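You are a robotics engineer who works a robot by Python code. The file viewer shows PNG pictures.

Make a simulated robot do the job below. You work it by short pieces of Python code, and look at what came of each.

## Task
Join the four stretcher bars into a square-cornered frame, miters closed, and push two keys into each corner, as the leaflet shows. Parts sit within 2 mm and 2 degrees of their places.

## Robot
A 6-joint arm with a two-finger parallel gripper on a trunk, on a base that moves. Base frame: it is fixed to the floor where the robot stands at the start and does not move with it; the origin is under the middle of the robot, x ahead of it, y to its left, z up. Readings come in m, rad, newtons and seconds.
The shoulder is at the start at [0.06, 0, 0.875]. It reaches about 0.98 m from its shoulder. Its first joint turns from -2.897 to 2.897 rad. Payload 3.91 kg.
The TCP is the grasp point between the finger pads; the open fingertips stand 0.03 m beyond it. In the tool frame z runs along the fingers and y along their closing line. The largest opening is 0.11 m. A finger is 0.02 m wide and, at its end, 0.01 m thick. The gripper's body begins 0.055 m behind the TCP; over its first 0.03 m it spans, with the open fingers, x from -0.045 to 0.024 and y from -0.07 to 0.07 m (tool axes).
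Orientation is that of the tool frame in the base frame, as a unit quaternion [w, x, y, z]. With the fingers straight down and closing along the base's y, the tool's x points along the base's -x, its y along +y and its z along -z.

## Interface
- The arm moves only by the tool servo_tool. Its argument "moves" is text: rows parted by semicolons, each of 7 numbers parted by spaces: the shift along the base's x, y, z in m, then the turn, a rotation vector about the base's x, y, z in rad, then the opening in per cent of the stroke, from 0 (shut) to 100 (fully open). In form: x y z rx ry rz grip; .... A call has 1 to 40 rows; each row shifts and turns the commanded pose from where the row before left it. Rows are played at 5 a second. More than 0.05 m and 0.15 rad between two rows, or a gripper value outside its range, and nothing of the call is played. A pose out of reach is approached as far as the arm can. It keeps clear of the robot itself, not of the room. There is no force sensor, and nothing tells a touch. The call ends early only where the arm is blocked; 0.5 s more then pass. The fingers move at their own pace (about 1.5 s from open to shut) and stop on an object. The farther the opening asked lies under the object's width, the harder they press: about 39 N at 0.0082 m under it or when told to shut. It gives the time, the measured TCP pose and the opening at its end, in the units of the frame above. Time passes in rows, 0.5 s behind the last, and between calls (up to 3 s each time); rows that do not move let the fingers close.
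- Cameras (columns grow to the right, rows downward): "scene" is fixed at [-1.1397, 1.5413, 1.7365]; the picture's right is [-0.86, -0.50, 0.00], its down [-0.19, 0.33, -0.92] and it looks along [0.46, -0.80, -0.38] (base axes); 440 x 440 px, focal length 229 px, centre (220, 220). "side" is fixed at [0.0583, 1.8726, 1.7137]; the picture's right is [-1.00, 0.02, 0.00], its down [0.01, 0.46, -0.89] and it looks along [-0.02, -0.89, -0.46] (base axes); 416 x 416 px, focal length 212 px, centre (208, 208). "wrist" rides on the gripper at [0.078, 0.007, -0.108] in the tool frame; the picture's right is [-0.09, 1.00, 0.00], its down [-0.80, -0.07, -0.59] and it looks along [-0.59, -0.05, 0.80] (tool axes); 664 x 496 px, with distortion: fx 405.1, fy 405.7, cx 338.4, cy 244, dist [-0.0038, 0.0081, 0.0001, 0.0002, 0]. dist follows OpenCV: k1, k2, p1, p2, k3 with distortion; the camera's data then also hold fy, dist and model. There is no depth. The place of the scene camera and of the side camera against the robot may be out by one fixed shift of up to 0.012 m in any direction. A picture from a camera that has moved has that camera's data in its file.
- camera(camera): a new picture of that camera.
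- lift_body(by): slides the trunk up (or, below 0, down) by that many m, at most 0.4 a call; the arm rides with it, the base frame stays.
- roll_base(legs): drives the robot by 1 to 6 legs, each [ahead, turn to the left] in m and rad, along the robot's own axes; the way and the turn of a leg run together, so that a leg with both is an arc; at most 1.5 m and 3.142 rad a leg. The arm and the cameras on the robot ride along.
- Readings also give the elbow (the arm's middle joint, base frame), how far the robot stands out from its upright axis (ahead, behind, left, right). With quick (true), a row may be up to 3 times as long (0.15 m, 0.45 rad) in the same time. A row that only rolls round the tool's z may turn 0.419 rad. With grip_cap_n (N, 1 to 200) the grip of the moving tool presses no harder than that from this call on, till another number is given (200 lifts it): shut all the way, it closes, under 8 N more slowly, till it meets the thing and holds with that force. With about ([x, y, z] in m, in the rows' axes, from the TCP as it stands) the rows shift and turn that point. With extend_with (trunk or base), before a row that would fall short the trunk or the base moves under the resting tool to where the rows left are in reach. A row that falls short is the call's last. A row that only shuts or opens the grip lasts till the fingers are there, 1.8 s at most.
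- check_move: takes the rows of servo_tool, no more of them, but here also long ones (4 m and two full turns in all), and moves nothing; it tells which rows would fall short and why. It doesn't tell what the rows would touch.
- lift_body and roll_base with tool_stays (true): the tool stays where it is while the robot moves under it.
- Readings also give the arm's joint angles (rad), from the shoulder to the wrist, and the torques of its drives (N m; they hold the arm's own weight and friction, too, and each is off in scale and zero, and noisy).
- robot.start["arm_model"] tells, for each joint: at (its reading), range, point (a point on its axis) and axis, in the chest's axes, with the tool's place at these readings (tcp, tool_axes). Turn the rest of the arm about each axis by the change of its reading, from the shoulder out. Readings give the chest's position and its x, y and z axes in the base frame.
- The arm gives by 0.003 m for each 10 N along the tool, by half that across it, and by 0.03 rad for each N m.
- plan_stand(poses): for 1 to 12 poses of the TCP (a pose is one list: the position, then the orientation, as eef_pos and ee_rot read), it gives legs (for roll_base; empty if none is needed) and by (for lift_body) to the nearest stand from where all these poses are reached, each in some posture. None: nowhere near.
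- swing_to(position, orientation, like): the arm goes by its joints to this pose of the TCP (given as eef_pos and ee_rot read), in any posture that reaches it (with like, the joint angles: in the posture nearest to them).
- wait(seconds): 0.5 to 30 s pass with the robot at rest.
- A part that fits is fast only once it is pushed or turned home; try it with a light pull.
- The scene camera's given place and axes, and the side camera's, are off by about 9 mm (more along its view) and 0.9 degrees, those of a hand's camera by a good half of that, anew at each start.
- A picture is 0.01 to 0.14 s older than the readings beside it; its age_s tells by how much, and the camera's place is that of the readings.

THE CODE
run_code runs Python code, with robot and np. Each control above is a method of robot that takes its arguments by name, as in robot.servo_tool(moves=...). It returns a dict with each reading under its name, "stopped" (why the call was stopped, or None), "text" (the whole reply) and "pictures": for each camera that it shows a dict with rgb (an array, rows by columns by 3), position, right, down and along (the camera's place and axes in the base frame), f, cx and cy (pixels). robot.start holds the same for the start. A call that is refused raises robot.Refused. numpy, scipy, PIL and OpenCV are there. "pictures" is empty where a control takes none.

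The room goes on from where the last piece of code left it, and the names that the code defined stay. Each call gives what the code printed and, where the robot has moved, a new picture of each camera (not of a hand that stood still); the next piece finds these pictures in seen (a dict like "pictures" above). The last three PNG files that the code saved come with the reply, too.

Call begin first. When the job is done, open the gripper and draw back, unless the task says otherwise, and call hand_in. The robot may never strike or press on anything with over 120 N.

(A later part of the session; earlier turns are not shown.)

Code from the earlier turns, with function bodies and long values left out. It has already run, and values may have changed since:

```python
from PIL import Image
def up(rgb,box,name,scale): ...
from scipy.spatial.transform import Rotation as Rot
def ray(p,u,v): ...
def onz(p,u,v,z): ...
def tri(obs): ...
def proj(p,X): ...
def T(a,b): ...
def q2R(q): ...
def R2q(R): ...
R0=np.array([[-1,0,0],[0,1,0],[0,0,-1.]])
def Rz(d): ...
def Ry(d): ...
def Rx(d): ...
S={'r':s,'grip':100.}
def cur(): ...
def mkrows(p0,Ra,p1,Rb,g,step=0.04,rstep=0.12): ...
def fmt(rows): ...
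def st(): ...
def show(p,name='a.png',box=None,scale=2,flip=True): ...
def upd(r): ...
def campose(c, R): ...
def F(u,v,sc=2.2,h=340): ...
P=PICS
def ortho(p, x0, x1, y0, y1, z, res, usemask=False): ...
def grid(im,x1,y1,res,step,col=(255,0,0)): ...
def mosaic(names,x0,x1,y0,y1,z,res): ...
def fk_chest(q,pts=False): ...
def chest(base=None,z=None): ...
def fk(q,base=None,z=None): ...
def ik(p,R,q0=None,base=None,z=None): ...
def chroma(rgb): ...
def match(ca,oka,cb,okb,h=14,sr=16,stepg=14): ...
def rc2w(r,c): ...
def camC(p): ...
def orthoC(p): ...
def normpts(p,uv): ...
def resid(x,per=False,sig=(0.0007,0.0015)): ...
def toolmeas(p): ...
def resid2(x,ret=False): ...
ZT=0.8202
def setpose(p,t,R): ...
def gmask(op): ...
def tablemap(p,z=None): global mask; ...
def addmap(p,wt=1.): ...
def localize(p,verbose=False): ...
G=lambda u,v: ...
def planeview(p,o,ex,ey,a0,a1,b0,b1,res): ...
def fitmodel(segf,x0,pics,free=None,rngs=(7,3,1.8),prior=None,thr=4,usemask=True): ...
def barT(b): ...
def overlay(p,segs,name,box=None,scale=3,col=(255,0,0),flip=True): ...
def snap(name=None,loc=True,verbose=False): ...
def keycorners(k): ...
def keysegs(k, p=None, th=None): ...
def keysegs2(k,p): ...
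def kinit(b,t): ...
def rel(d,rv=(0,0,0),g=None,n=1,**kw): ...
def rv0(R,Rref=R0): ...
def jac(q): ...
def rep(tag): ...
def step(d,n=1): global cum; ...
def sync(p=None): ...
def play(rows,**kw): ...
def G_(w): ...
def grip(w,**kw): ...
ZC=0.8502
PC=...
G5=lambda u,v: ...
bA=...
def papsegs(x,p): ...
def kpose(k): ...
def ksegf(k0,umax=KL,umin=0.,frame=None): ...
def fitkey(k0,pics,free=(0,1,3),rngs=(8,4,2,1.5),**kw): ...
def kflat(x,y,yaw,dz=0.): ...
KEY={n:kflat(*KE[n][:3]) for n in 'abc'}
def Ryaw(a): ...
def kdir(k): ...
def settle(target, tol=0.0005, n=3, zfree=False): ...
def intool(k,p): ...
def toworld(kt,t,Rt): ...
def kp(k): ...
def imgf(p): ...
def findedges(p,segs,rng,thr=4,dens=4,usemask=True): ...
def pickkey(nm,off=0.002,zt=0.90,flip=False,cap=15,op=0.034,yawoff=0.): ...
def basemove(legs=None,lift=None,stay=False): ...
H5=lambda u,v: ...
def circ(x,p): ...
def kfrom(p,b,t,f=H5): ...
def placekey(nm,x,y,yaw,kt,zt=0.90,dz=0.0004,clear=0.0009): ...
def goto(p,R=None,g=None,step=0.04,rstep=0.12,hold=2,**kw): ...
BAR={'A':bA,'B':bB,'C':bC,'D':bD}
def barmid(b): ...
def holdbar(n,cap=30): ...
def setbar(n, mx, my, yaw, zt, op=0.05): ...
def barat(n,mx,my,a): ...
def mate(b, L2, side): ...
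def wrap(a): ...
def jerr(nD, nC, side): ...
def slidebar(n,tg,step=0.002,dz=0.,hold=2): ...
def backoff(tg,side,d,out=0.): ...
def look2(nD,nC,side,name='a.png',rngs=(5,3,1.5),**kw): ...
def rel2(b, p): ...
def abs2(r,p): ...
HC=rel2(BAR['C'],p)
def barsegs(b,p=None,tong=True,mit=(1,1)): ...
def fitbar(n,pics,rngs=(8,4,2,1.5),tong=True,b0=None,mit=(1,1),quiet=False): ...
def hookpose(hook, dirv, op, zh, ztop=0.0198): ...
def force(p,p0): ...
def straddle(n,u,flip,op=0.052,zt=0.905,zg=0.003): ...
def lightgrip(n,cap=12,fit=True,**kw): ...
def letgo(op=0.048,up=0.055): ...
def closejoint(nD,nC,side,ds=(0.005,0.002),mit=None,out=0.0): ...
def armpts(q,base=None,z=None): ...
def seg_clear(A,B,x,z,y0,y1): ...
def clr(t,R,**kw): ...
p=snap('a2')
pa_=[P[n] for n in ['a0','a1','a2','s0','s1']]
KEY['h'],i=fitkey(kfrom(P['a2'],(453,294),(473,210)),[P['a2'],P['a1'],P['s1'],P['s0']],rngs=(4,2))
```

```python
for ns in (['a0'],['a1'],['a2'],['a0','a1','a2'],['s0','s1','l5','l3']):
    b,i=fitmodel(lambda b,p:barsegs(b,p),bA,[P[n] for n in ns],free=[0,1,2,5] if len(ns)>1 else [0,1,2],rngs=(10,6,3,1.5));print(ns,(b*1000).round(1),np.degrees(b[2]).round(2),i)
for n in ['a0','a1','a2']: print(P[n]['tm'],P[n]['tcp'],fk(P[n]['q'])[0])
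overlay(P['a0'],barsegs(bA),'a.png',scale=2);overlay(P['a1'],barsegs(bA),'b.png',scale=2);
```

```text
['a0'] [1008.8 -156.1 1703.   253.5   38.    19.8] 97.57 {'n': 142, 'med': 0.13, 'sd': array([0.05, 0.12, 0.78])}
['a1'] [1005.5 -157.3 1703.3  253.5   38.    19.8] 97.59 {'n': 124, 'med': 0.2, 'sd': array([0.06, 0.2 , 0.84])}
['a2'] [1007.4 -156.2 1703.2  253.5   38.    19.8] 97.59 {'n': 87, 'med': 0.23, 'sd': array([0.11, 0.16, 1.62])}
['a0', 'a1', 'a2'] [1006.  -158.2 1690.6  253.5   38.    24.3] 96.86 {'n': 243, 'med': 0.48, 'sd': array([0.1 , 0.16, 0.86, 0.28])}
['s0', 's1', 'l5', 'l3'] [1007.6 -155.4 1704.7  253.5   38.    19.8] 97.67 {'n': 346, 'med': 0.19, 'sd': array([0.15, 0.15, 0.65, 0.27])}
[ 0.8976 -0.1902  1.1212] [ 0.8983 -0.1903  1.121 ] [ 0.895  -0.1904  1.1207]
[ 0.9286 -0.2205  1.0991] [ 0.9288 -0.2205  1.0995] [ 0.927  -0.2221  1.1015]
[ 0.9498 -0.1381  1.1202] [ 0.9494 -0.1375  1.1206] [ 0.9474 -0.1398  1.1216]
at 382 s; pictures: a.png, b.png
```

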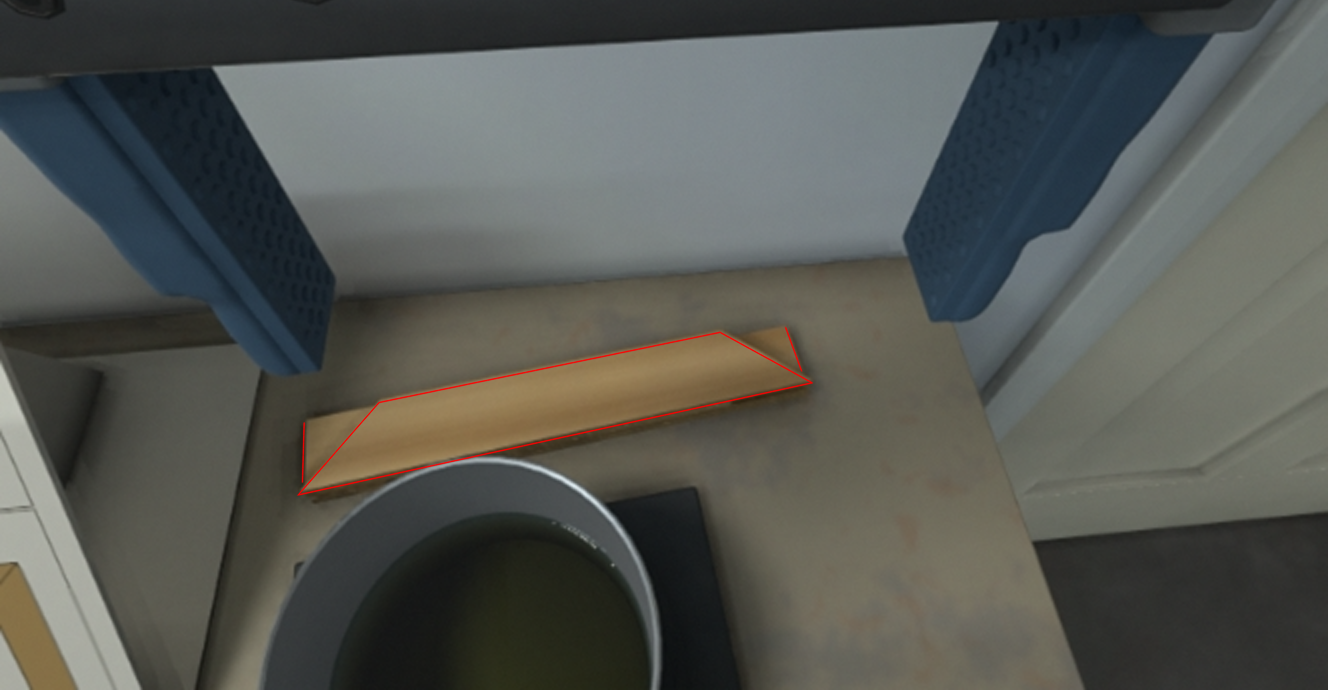

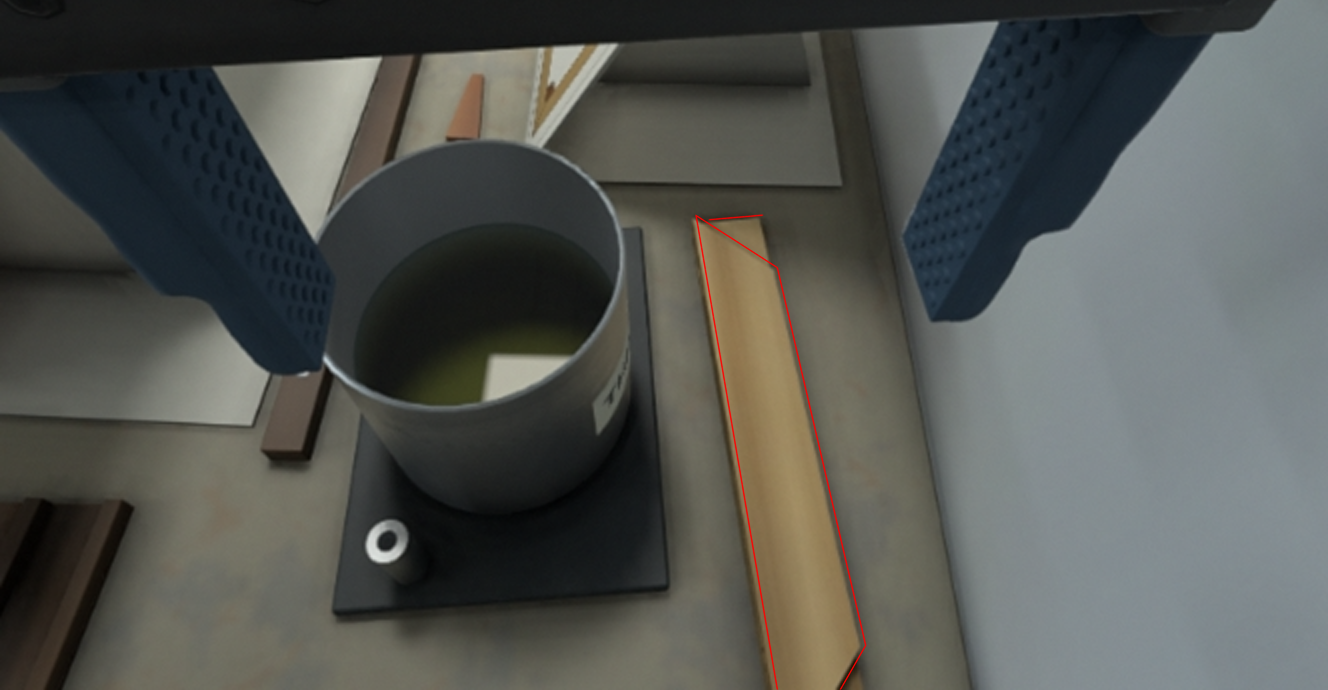

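```python
BAR['A'][:3]=[1.0075,-0.156,np.radians(97.6)]
print('plate corner',onz(P['a1'],*H5(734,648),ZT+0.005))
R=Rz(90)@R0
goto([0.97,-0.227,1.08],R,g=G_(0.062));goto([0.991,-0.227,1.05],step=0.01);pa=snap();print(pa['t'],pa['tq'])
for z in (0.98,0.93,0.89):
    goto([0.991,-0.227,z],step=0.012);p=snap();f=force(p,pa);print(p['t'],p['tq'],f)
    if np.abs(f).max()>6: break
b,i=fitmodel(lambda b,p:barsegs(b,p),BAR['A'],[p],free=[0,1,2],rngs=(10,6,3,1.5));print(b,i,barT(b)(-0.07,0.019,0)-p['t'])
overlay(p,barsegs(b),'a.png',scale=2)
```

```text
plate corner [ 0.9403 -0.222   0.8252]
[ 0.989  -0.2274  1.0513] [-0.5, -19.72, -0.26, -9.97, 0.02, 0.01, -0.01]
[ 0.9911 -0.2263  0.9797] [-0.15, -20.29, -0.55, -9.41, -0.06, 0.04, -0.01] [ 1.9 -0.1 -1.1]
[ 0.9894 -0.2265  0.9305] [-0.52, -19.78, -0.55, -9.01, -0.05, -0.14, 0.06] [ 1.7 -0.6 -0.4]
[ 0.9898 -0.2274  0.8908] [-0.54, -20.01, -0.28, -8.76, -0.09, 0.05, 0.02] [ 2.9 -1.  -1.3]
[ 1.0071 -0.1562  1.7035  0.2535  0.038   0.0198] {'n': 174, 'med': 0.38, 'sd': array([0.06, 0.06, 0.71])} [ 0.0077 -0.0007 -0.0706]
at 390 s; pictures: scene, wrist, side, a.png
```

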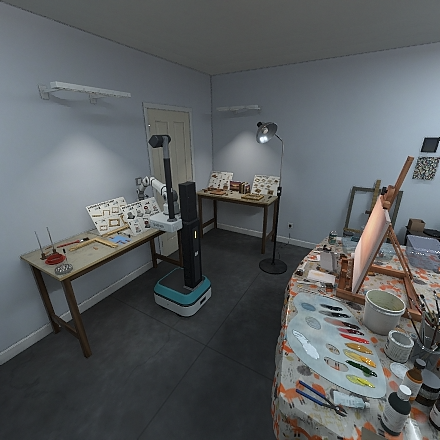

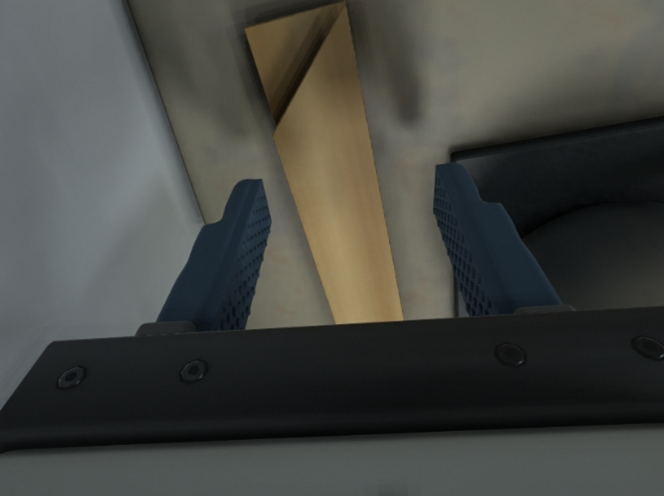

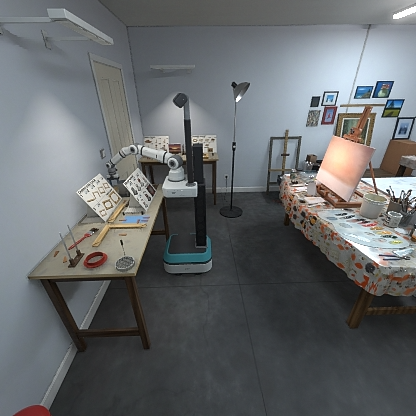

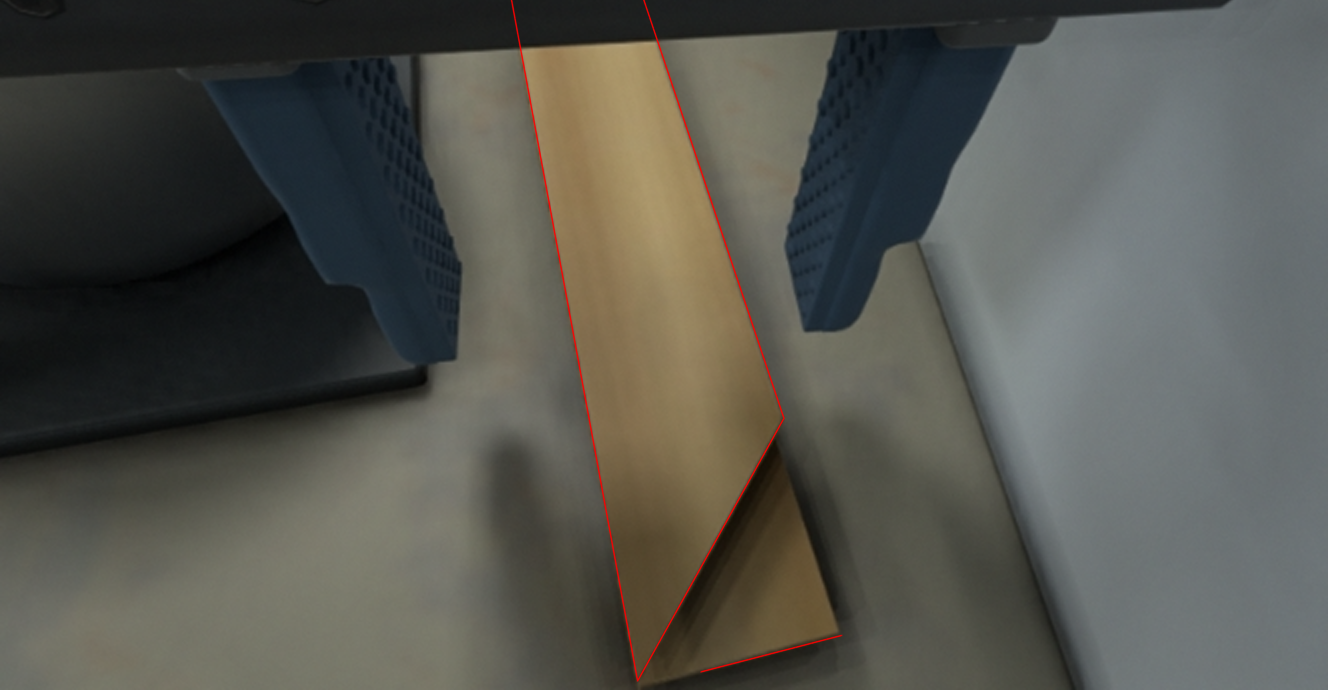

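```python
goto([0.9925,-0.227,ZC+0.004],step=0.008);p=snap();print(p['t'],force(p,pa))
grip(0,grip_cap_n=200);p=snap();print(p['t'],p['open'],force(p,pa));S['zh']=p['t'][2]
b0=np.r_[p['t'][0]+0.019,p['t'][1]+0.07,np.pi/2,BAR['A'][3:]]
b,i=fitmodel(lambda b,p:barsegs(b,p),b0,[p],free=[0,1,2],rngs=(12,6,3,1.5));print(b,i);HA=rel2(b,p);print(HA)
overlay(p,barsegs(b),'a.png',scale=2);P['hA0']=p
rel((0,0,0.015),n=4);rel((0,0,0),n=3);p=snap();print(p['t'],p['open'],force(p,pa));show(p,'b.png',box=(0,0,664,345),scale=2)
```

```text
[ 0.9917 -0.2279  0.8543] [ 3.7 -0.9 -2.5]
[ 0.9929 -0.2281  0.8542] 0.0373 [ 4.3 -1.2 -2.1]
[ 1.0102 -0.1573  1.5902  0.2535  0.038   0.0198] {'n': 109, 'med': 0.17, 'sd': array([0.1 , 0.05, 0.89])}
[ 0.0707 -0.0175  0.0154  0.2535  0.038   0.0198]
[ 0.9911 -0.2267  0.8691] 0.0373 [ 3.7 -0.9 -3.1]
at 395 s; pictures: scene, wrist, side, a.png, b.png
```

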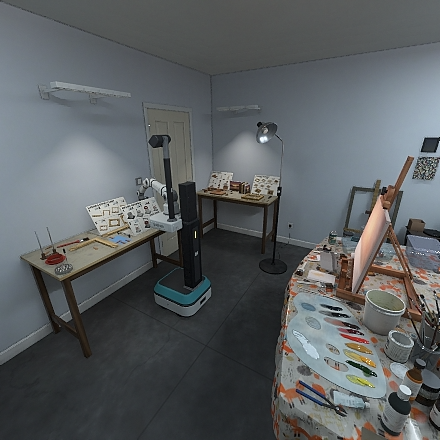

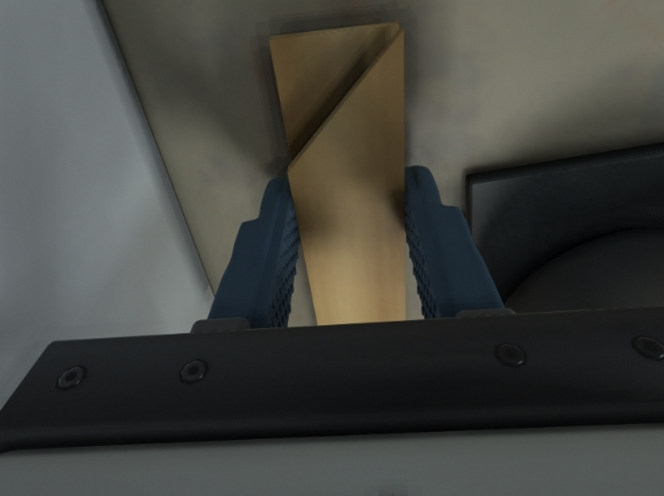

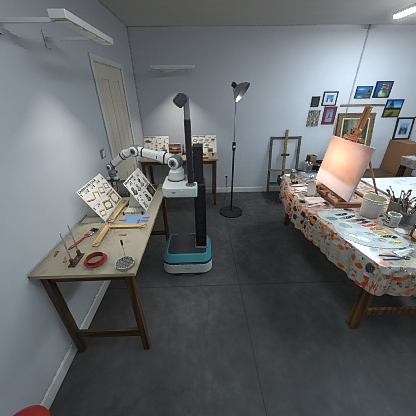

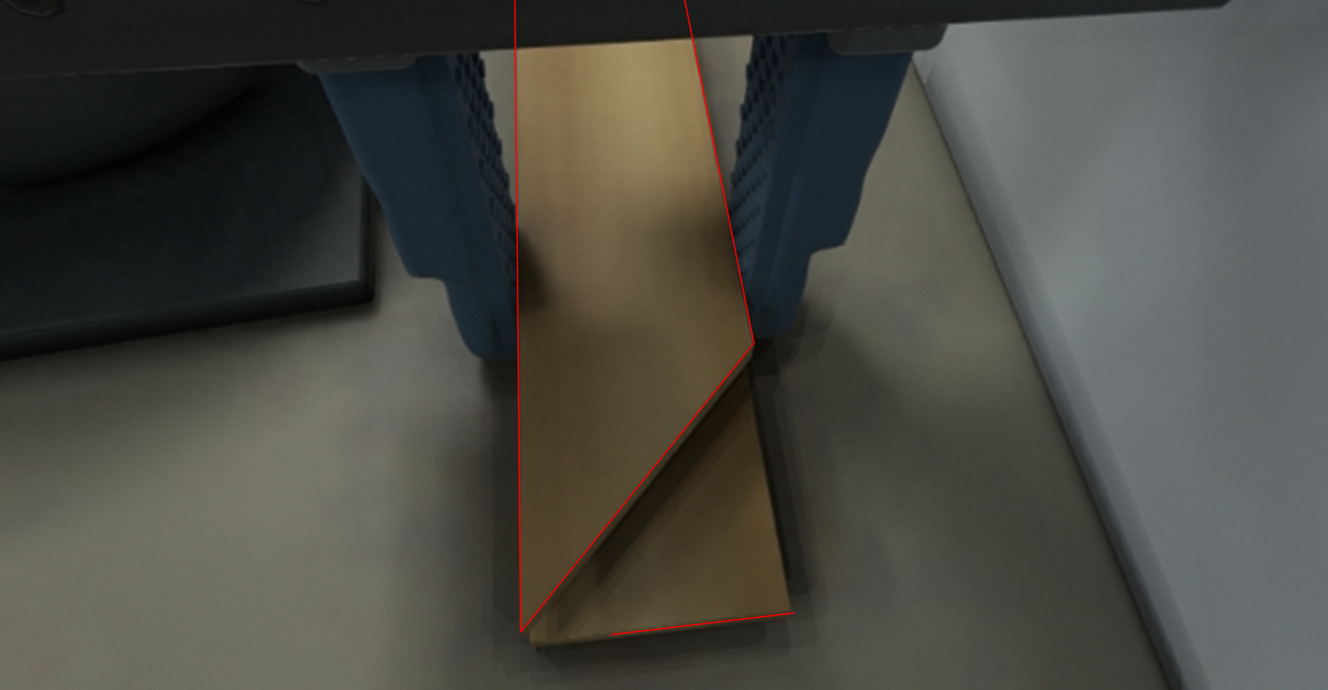

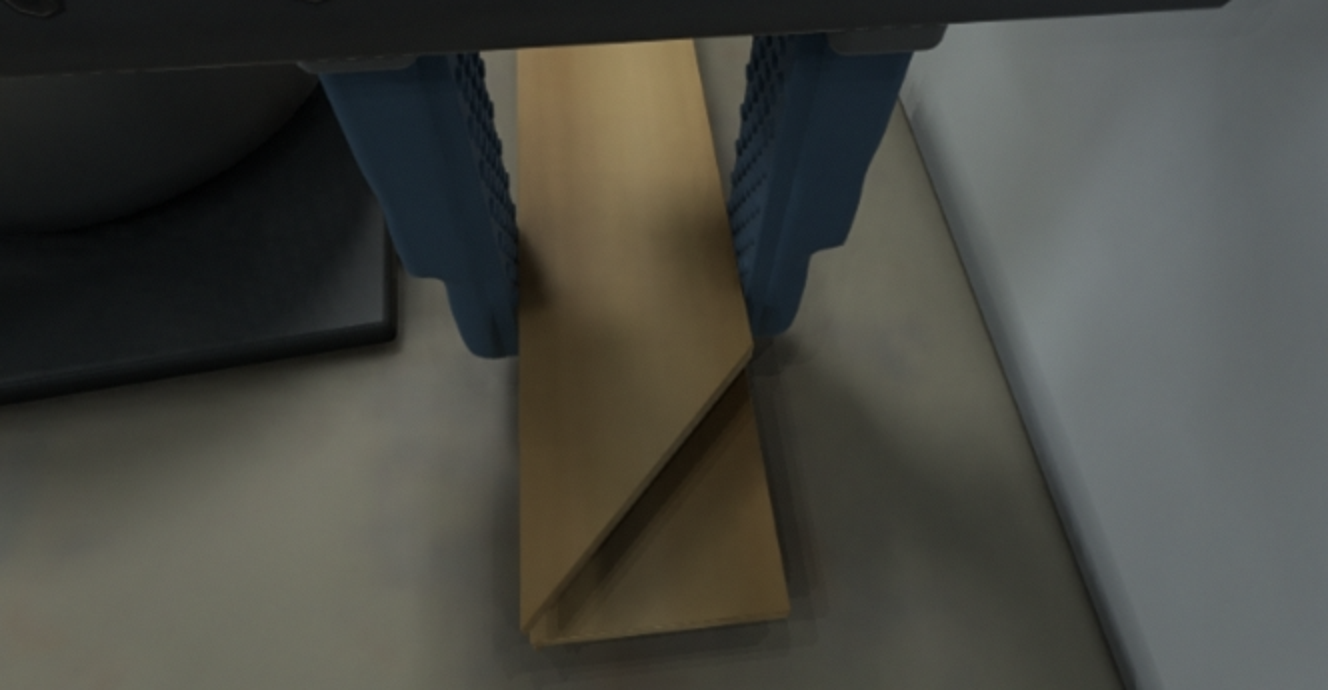

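```python
goto([0.991,-0.227,1.0],step=0.015);goto([0.95,-0.227,1.17],step=0.025);goto([0.62,-0.10,1.21],step=0.03);st()
basemove(legs=[[-0.047,0]]);basemove(legs=[[0,np.pi/2-S['r']['robot x, y, heading'][2]]],stay=True);st()
basemove(legs=[[0.30,0]]);st()
goto([0.56,0.55,1.2]);basemove(lift=-0.15,stay=True);st()
p=snap(verbose=True);show(p,'a.png',box=(0,0,664,345),scale=2)
```

```text
t 402.0 p [ 0.6192 -0.1008  1.2118] rot(deg vs R0) [ 0.24 -0.08 90.24] open 0.0373 q [ 0.33 -0.12  0.    2.24  0.    1.02 -1.9 ] base [0.248, 0.0025, 0.001] chest [0.25  0.003 1.178]
t 416.5 p [ 0.5707 -0.0947  1.2104] rot(deg vs R0) [-0.   -0.16 91.46] open 0.0373 q [ 1.97  0.1   0.    2.01  0.    1.04 -1.98] base [0.1903, 0.0061, 1.583] chest [0.19  0.001 1.177]
t 418.9 p [0.5691 0.206  1.2105] rot(deg vs R0) [-0.08 -0.08 91.3 ] open 0.0373 q [ 1.97  0.09  0.    2.01  0.    1.04 -1.98] base [0.1879, 0.3075, 1.582] chest [0.189 0.304 1.177]
t 424.2 p [0.5586 0.5516 1.2008] rot(deg vs R0) [ 0.   0.  91.3] open 0.0373 q [ 1.11  0.02  0.    1.71  0.    1.41 -1.13] base [0.1879, 0.3075, 1.582] chest [0.188 0.305 1.028]
n 220 corr [ 1.63 -0.11 -0.08  0.74 -0.2  -1.05] sd [0.25 0.29 0.37 0.77 0.69 0.3 ] med 0.24
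at 424 s; pictures: scene, wrist, side, a.png
```

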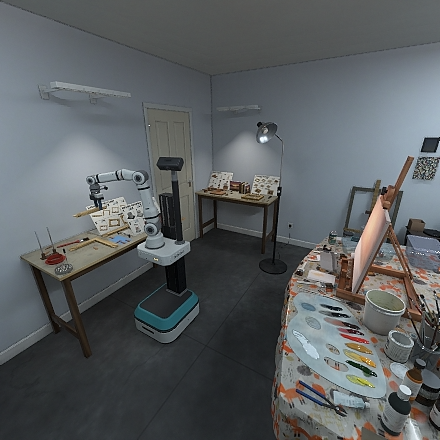

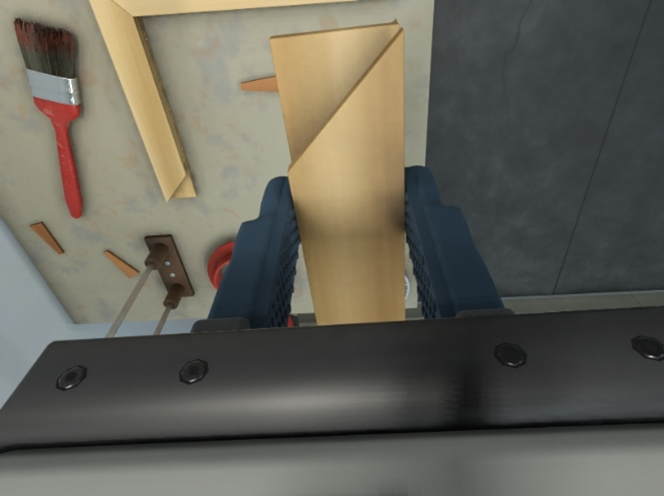

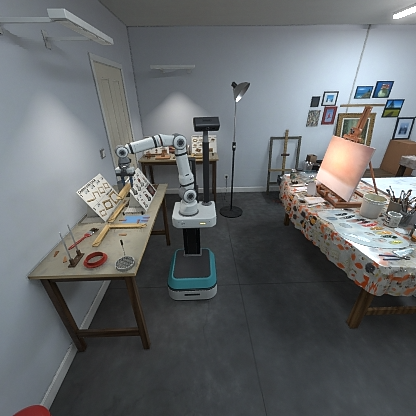

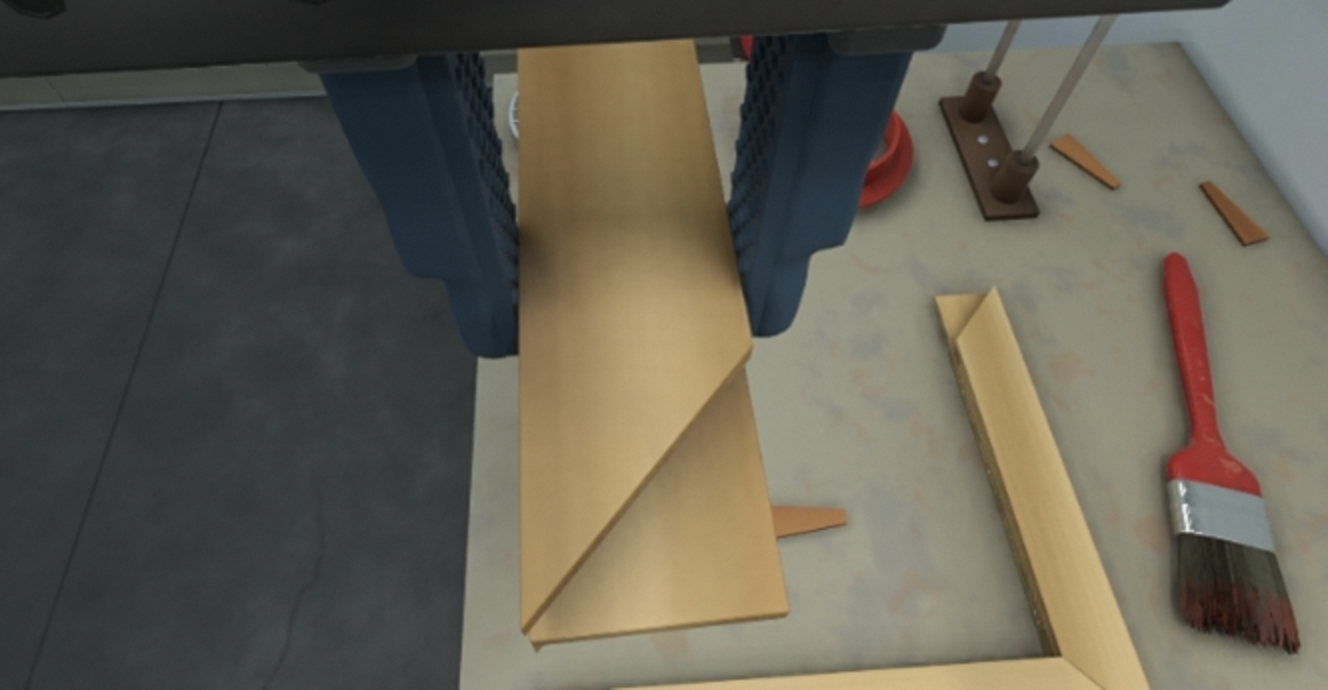

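```python
tg=backoff(mate(BAR['D'],0.2535,1),1,0.046);print(tg)
g=barT(tg)(-0.0707,0.019,0);R=Ryaw(tg[2])
goto([g[0],g[1],0.89],R,step=0.025);p=snap();bb=S['cp']-p['t'];print(bb)
goto([g[0]+bb[0],g[1]+bb[1],S['zh']+0.004+bb[2]],step=0.008);p=snap();print(p['t']-g,rv0(p['Rt'],R))
S['cR']=p['Rt'].copy() if 0 else S['cR']
rel((0,0,S['zh']-p['t'][2]),n=3);grip(0.048)
p=snap();BAR['A']=tg.copy();fitbar('A',[p],mit=(1,0),rngs=(8,4,2,1.5));fitbar('D',[p],mit=(0,1),rngs=(6,3,1.5));print(jerr('D','A',1),p['t'])
overlay(p,barsegs(BAR['D'])+barsegs(BAR['A']),'a.png',scale=2.2)
```

```text
[0.544  0.657  1.567  0.2535 0.038  0.0198]
[0.     0.0006 0.0011]
[-0.0009 -0.0003  0.0379] [ 0.2233  0.0145 -0.2493]
bar A [542.55 657.64] 90.39 160 0.11 [0.05 0.02 0.53]
bar D [657.52 521.63] 179.66 64 0.05 [0.11 0.05 0.61]
[46.3424  0.3982  0.7272] [0.5242 0.587  0.8535]
at 430 s; pictures: scene, wrist, side, a.png
```

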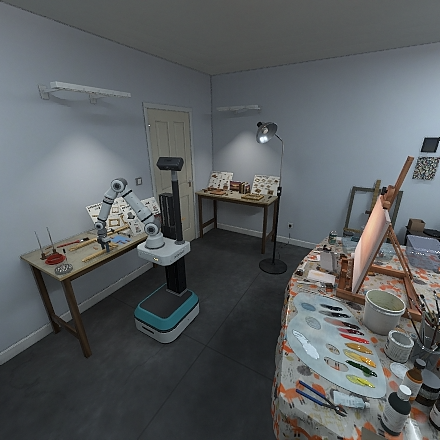

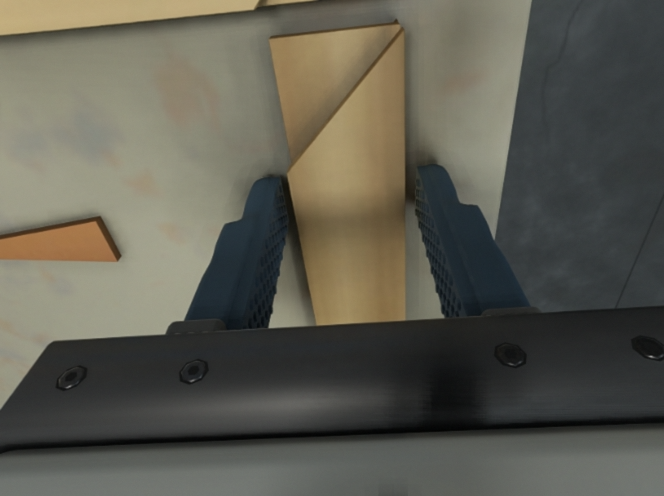

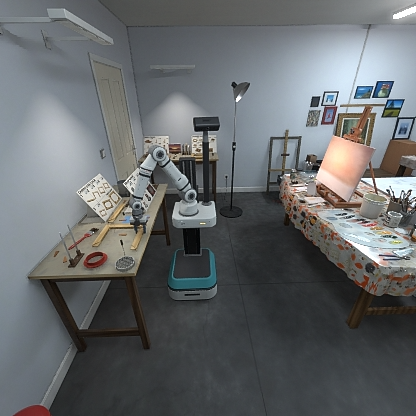

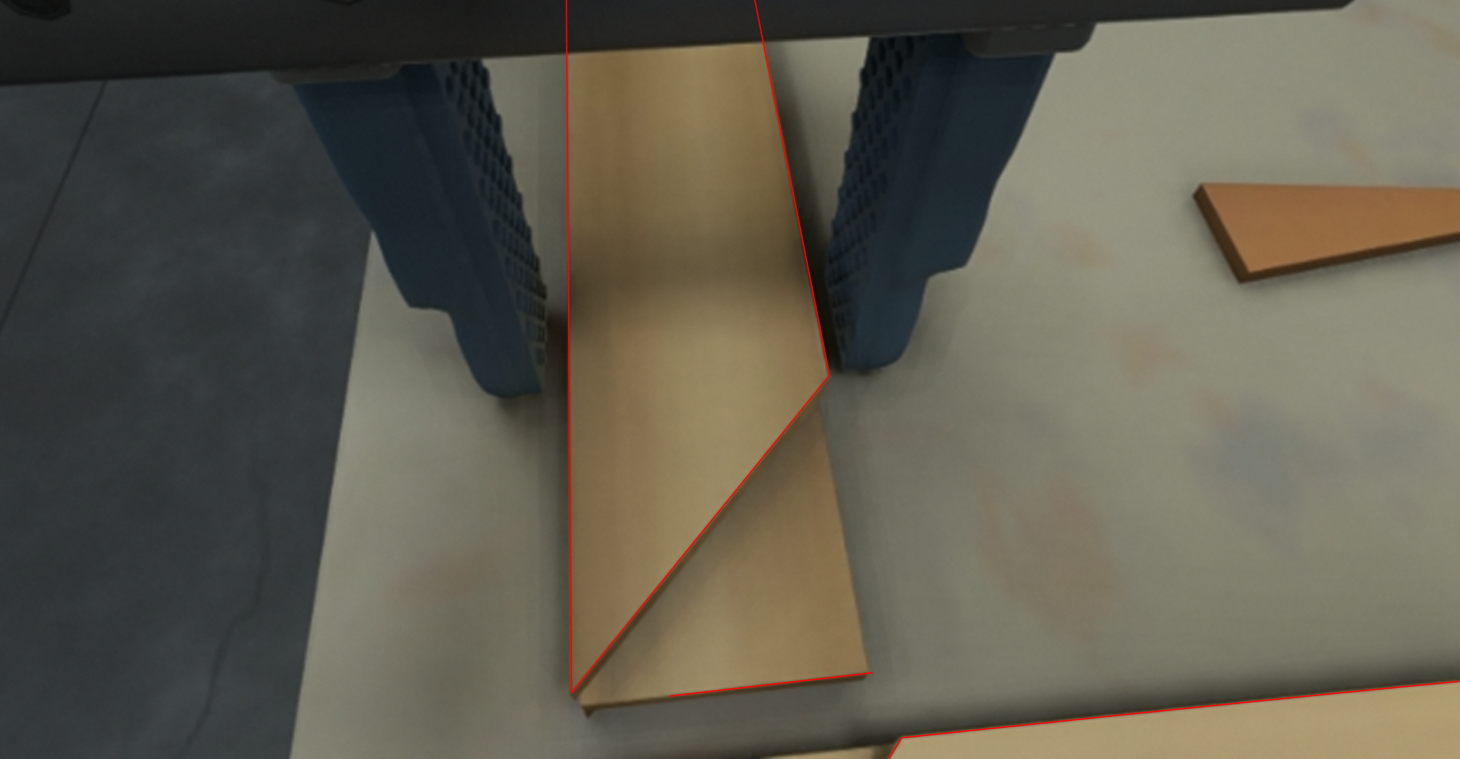

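```python
def slidebar(n,tg,step=0.002,dz=0.,hold=2,piv=None):
    b=BAR[n];a=wrap(tg[2]-b[2]);Rr=Rz(np.degrees(a));t=S['p']['t']
    new=np.r_[tg[:2],0]+Rr@(t-np.r_[b[:2],0])
    d=new-t;d[2]=dz;rows=[]
    if abs(a)>0.0015:
        k_=int(np.ceil(abs(a)/0.01));rows+=[[0,0,0,0,0,a/k_,S['grip']]]*k_
    k_=max(1,int(np.ceil(np.linalg.norm(d)/step)));rows+=[list(d/k_)+[0,0,0,S['grip']]]*k_+[[0,0,0,0,0,0,S['grip']]]*hold
    play(rows);BAR[n]=np.array(tg,float)
lightgrip('A',mit=(1,0),tong=False)
p=closejoint('D','A',1,(0.041,0.033))
print(BAR['D'])
overlay(p,barsegs(BAR['D'])+barsegs(BAR['A']),'a.png',scale=2.2)
if abs(jerr('D','A',1)[0]-33)<2 and abs(BAR['D'][1]-0.5216)<0.001:
    p=closejoint('D','A',1,(0.018,0.006,0.0025,0.0005));show(p,'b.png',box=(200,0,500,200),scale=4)
```

```text
bar A [542.83 657.68] 90.09 89 0.06 [0.05 0.04 0.54]
bar D [657.47 521.51] 179.6 76 0.04 [0.05 0.05 0.62]
[39.62  0.74 -0.  ]
bar D [657.43 521.45] 179.57 85 0.04 [0.05 0.05 0.63]
[34.45  0.35 -0.01]
[0.6574 0.5215 3.134  0.304  0.038  0.0198]
bar D [657.36 521.22] 179.51 106 0.07 [0.05 0.05 0.6 ]
[17.31 -0.57  0.01]
bar D [657.17 521.24] 179.59 216 0.07 [0.03 0.03 0.26]
[5.84 0.64 0.02]
bar D [657.48 521.26] 179.46 211 0.2 [0.03 0.05 0.45]
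[2.85 0.31 0.04]
[ 1.85 -0.14  0.05]
at 445 s; pictures: scene, wrist, side, a.png, b.png
```

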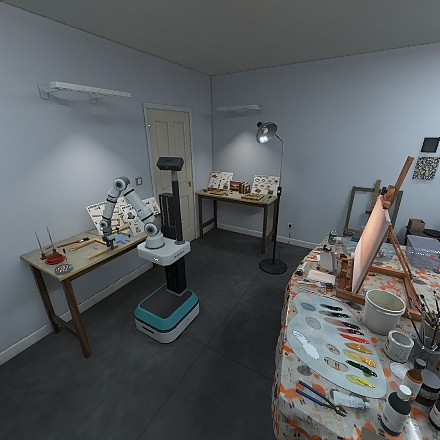

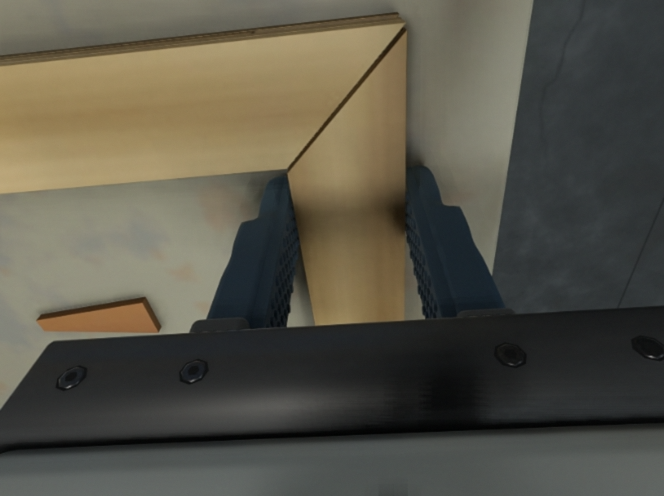

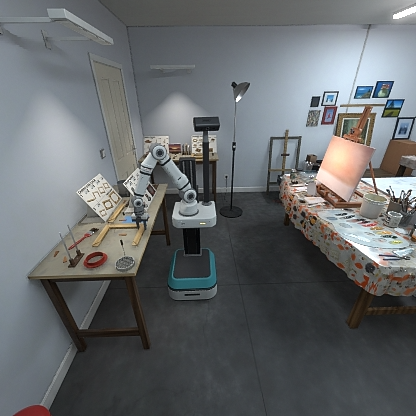

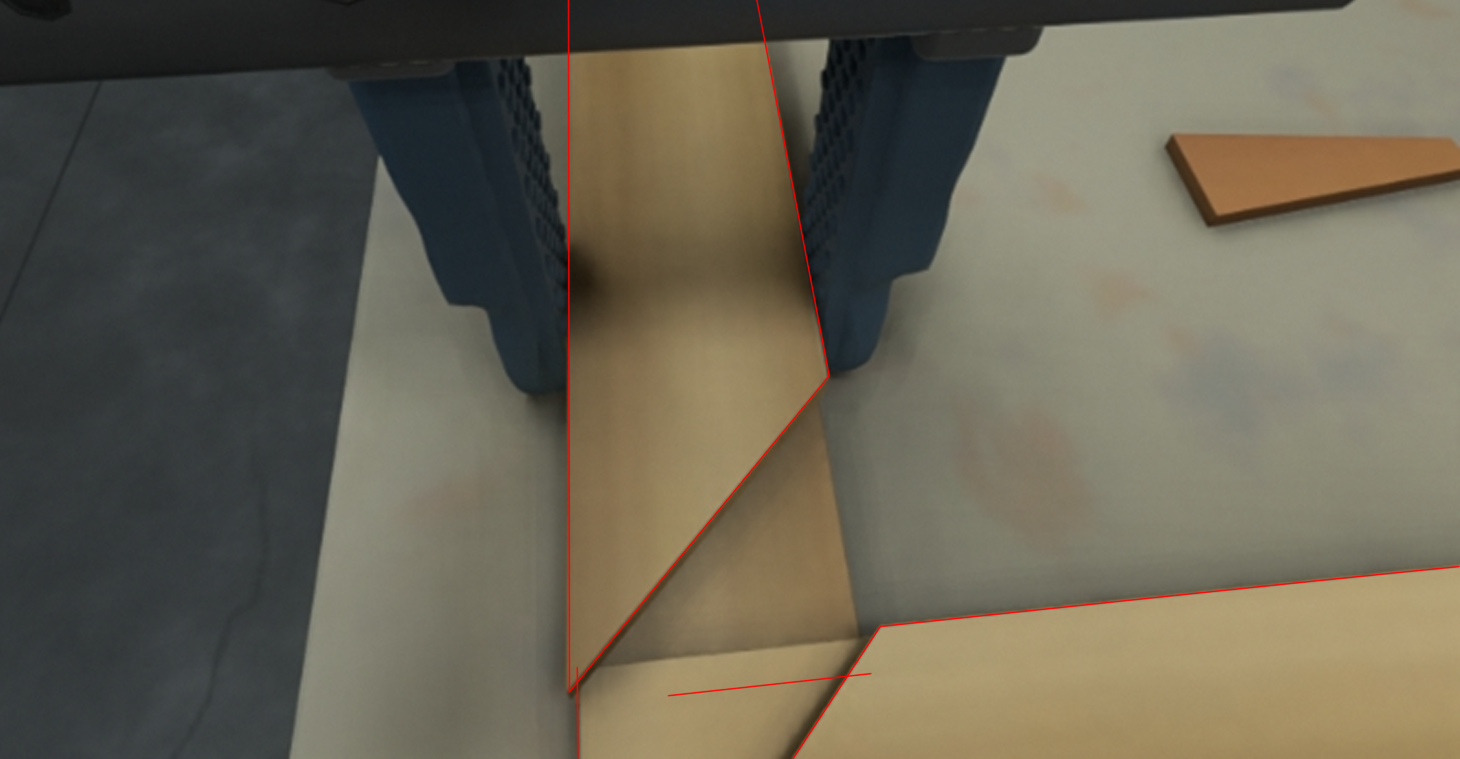

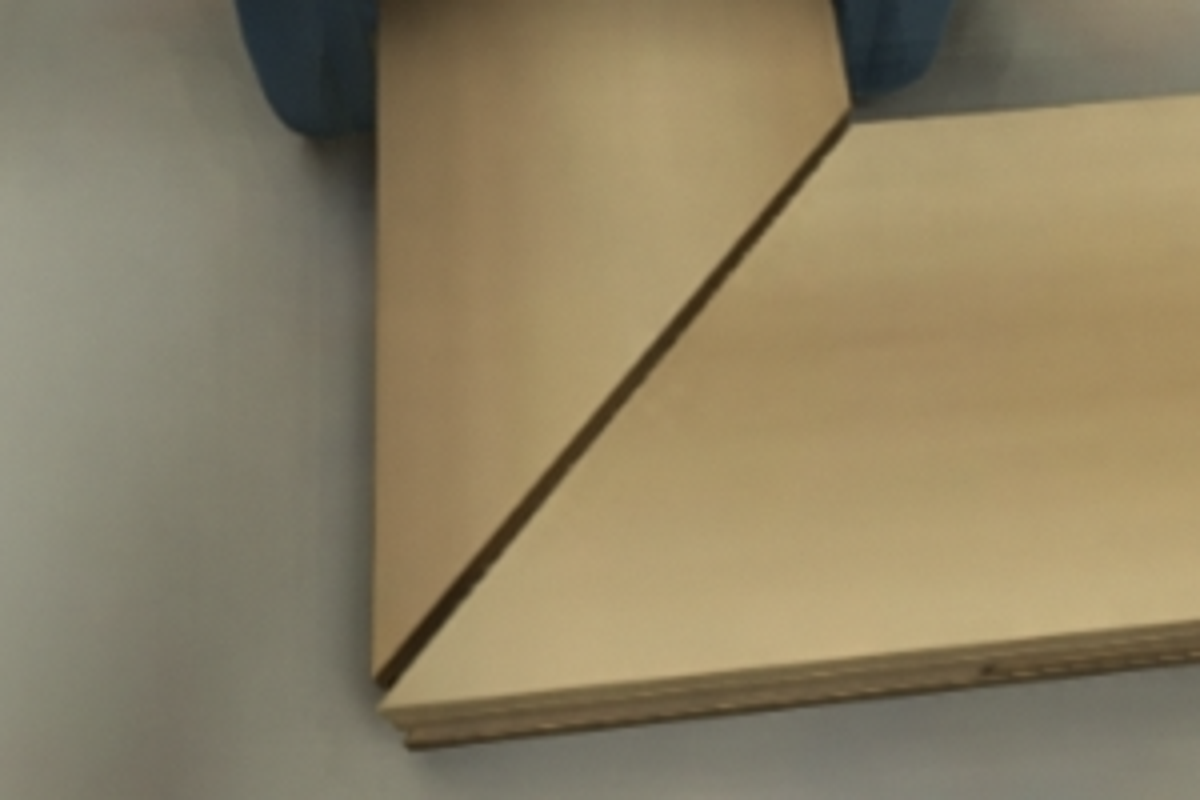

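```python
rel((0,-0.0014,0),n=2);p=snap();BAR['A']=abs2(S['H'],p);print(jerr('D','A',1));show(p,'b.png',box=(200,0,500,200),scale=3)
letgo();goto([0.58,0.60,0.98],Rz(45)@R0,g=100)
goto([0.66,0.61,1.06],Ry(15)@R0);p1=snap('u0',verbose=True)
goto([0.76,0.61,1.06],Ry(15)@R0);p2=snap('u1',verbose=True)
goto([0.60,0.61,1.06],Ry(15)@R0);p3=snap('u2',verbose=True)
for n,m in[('D',(0,0)),('C',(1,0)),('A',(0,1))]: fitbar(n,[p1,p2,p3],mit=m,rngs=(4,2,1.5))
print(jerr('D','A',1),jerr('D','C',-1))
im=mosaic(['u0','u1','u2'],0.47,0.85,0.43,0.80,ZT+0.0198,0.0004);Image.fromarray(grid(im,0.85,0.80,0.0004,0.05)).save('a.png')
```

```text
[ 0.6526 -0.7066  0.1503]
n 275 corr [-0.09 -0.02  0.43  0.55  0.17 -0.3 ] sd [0.22 0.21 0.13 0.81 0.86 0.3 ] med 0.19
n 254 corr [ 0.04  0.15  0.52 -0.38 -0.14 -1.49] sd [0.18 0.16 0.1  0.58 0.72 0.24] med 0.22
n 251 corr [ 0.55 -0.52  0.2   0.64 -0.7   0.62] sd [0.24 0.21 0.15 0.77 0.95 0.33] med 0.22
bar D [657.48 521.25] 179.75 322 0.06 [3.   0.02 0.28]
bar C [771.37 609.46] 270.37 257 0.11 [0.03 0.12 0.46]
bar A [545.95 610.68] 89.17 170 0.15 [0.03 0.08 0.42]
[ 0.4026 -0.9964 -0.5798] [0.1585 0.6693 0.6199]
at 454 s; pictures: scene, wrist, side, b.png, a.png
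```

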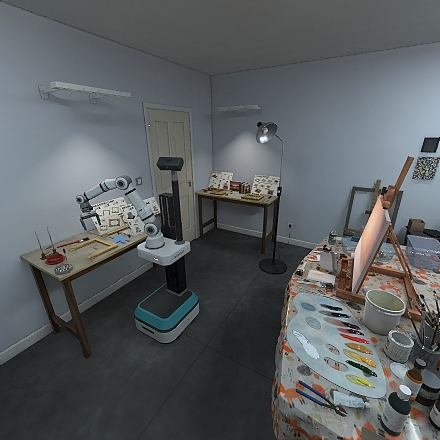

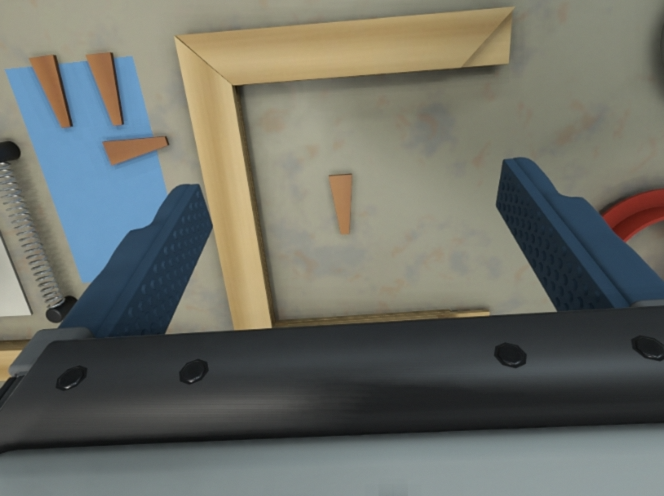

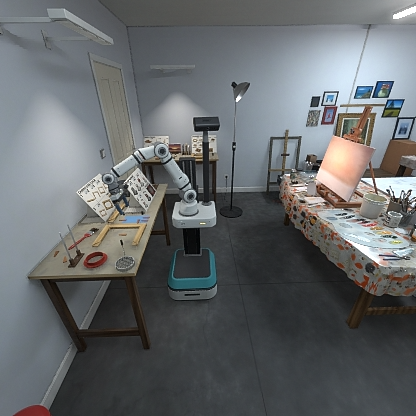

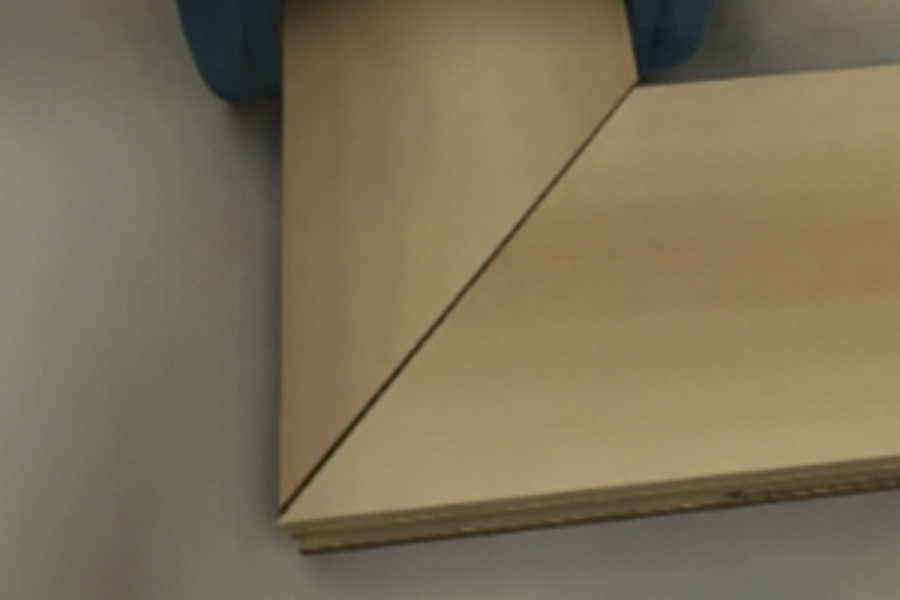

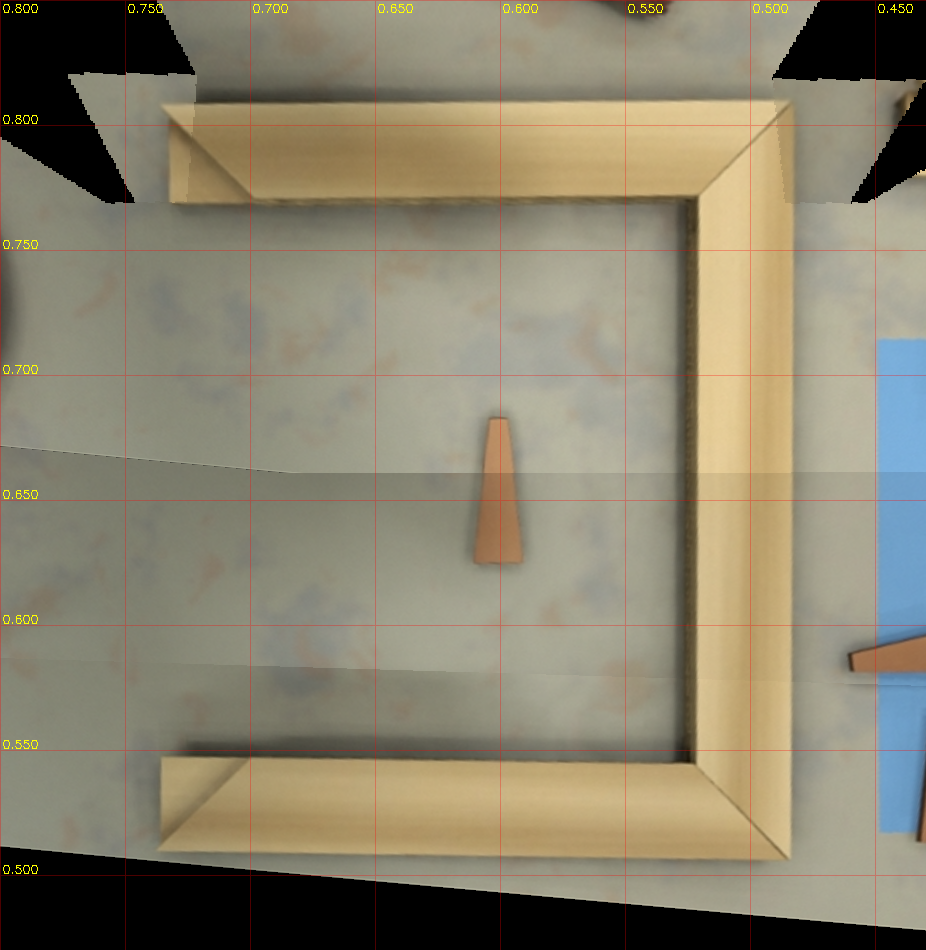

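```python
print(np.degrees(S['H'][2]),np.degrees(wrap(HC[2])),S['H'][:2],HC[:2])
def yawof(R): Rb=R@R0.T;return np.arctan2(Rb[1,0],Rb[0,0])
def aim(t,R,tol=0.0004,n=4,zt=0.0007,verbose=False):
    # visual servo of the true pose onto (t,R), in free air
    for i in range(n):
        p=snap();e=np.array(t)-p['t'];rv=Rot.from_matrix(R@p['Rt'].T).as_rotvec()
        if verbose: print('  aim',(e*1000).round(2),np.degrees(rv).round(2),p['nm'])
        if np.abs(e[:2]).max()<tol and abs(e[2])<zt and abs(rv[2])<0.0018 and np.abs(rv[:2]).max()<0.004: break
        if i==n-1: break
        rv[:2]*=np.abs(rv[:2])>0.003
        if np.linalg.norm(rv)<0.0015: rv=np.zeros(3)
        play([list(e*0.8)+list(rv)+[S['grip']],[0]*6+[S['grip']]])
    return p
def trueup(n,tg,u=0.0,flip=False,op=0.05):
    g=barT(tg)(u,0.019,0);R=Ryaw(tg[2]+(np.pi if flip else 0))
    goto([S['cp'][0],S['cp'][1],max(S['cp'][2],0.905)]);goto([g[0],g[1],0.905],R,g=G_(op));p=snap();bb=S['cp']-p['t']
    goto([g[0]+bb[0],g[1]+bb[1],ZC+0.005],step=0.012);p=aim([g[0],g[1],ZC+0.005],R,n=5)
    grip(0,grip_cap_n=8);p=snap();print(n,'gripped',((p['t']-g)*1000).round(2),round(np.degrees(wrap(yawof(p['Rt'])-yawof(R))),2),p['open'],p['nm'])
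    BAR[n]=tg.copy();return p
tA=mate(BAR['D'],0.2535,1);tC=mate(BAR['D'],0.2535,-1)
p=trueup('A',tA,0.0);letgo()
p=trueup('C',tC,0.0,True);letgo()
def overview(ns=('u0','u1','u2'),y=0.61):
    goto([S['cp'][0],S['cp'][1],max(S['cp'][2],0.93)]);out=[]
    for nm,x in zip(ns,(0.76,0.68,0.60)):
        goto([x,y,1.06],Ry(15)@R0,g=100);out.append(snap(nm))
    return out
pp=overview()
for n,m in[('D',(0,0)),('C',(1,0)),('A',(0,1))]: fitbar(n,pp,mit=m,rngs=(4,2,1.5))
print(jerr('D','A',1),jerr('D','C',-1))
```

```text
0.43748247324034495 179.91584317805328 [ 0.0707 -0.0183] [0.0703 0.0194]
A gripped [-0.15  0.25 34.23] -0.14 0.038 27
C gripped [ 0.06  0.36 34.2 ] -0.08 0.0381 38
bar D [657.48 521.18] 179.71 317 0.05 [3.   0.03 0.29]
bar C [771.7  609.43] 270.0 261 0.12 [0.03 0.12 0.45]
bar A [543.39 611.02] 89.57 159 0.15 [0.03 0.08 0.48]
[ 0.5603  0.8024 -0.1344] [0.1834 0.3267 0.2968]
at 484 s; pictures: scene, wrist, side
```

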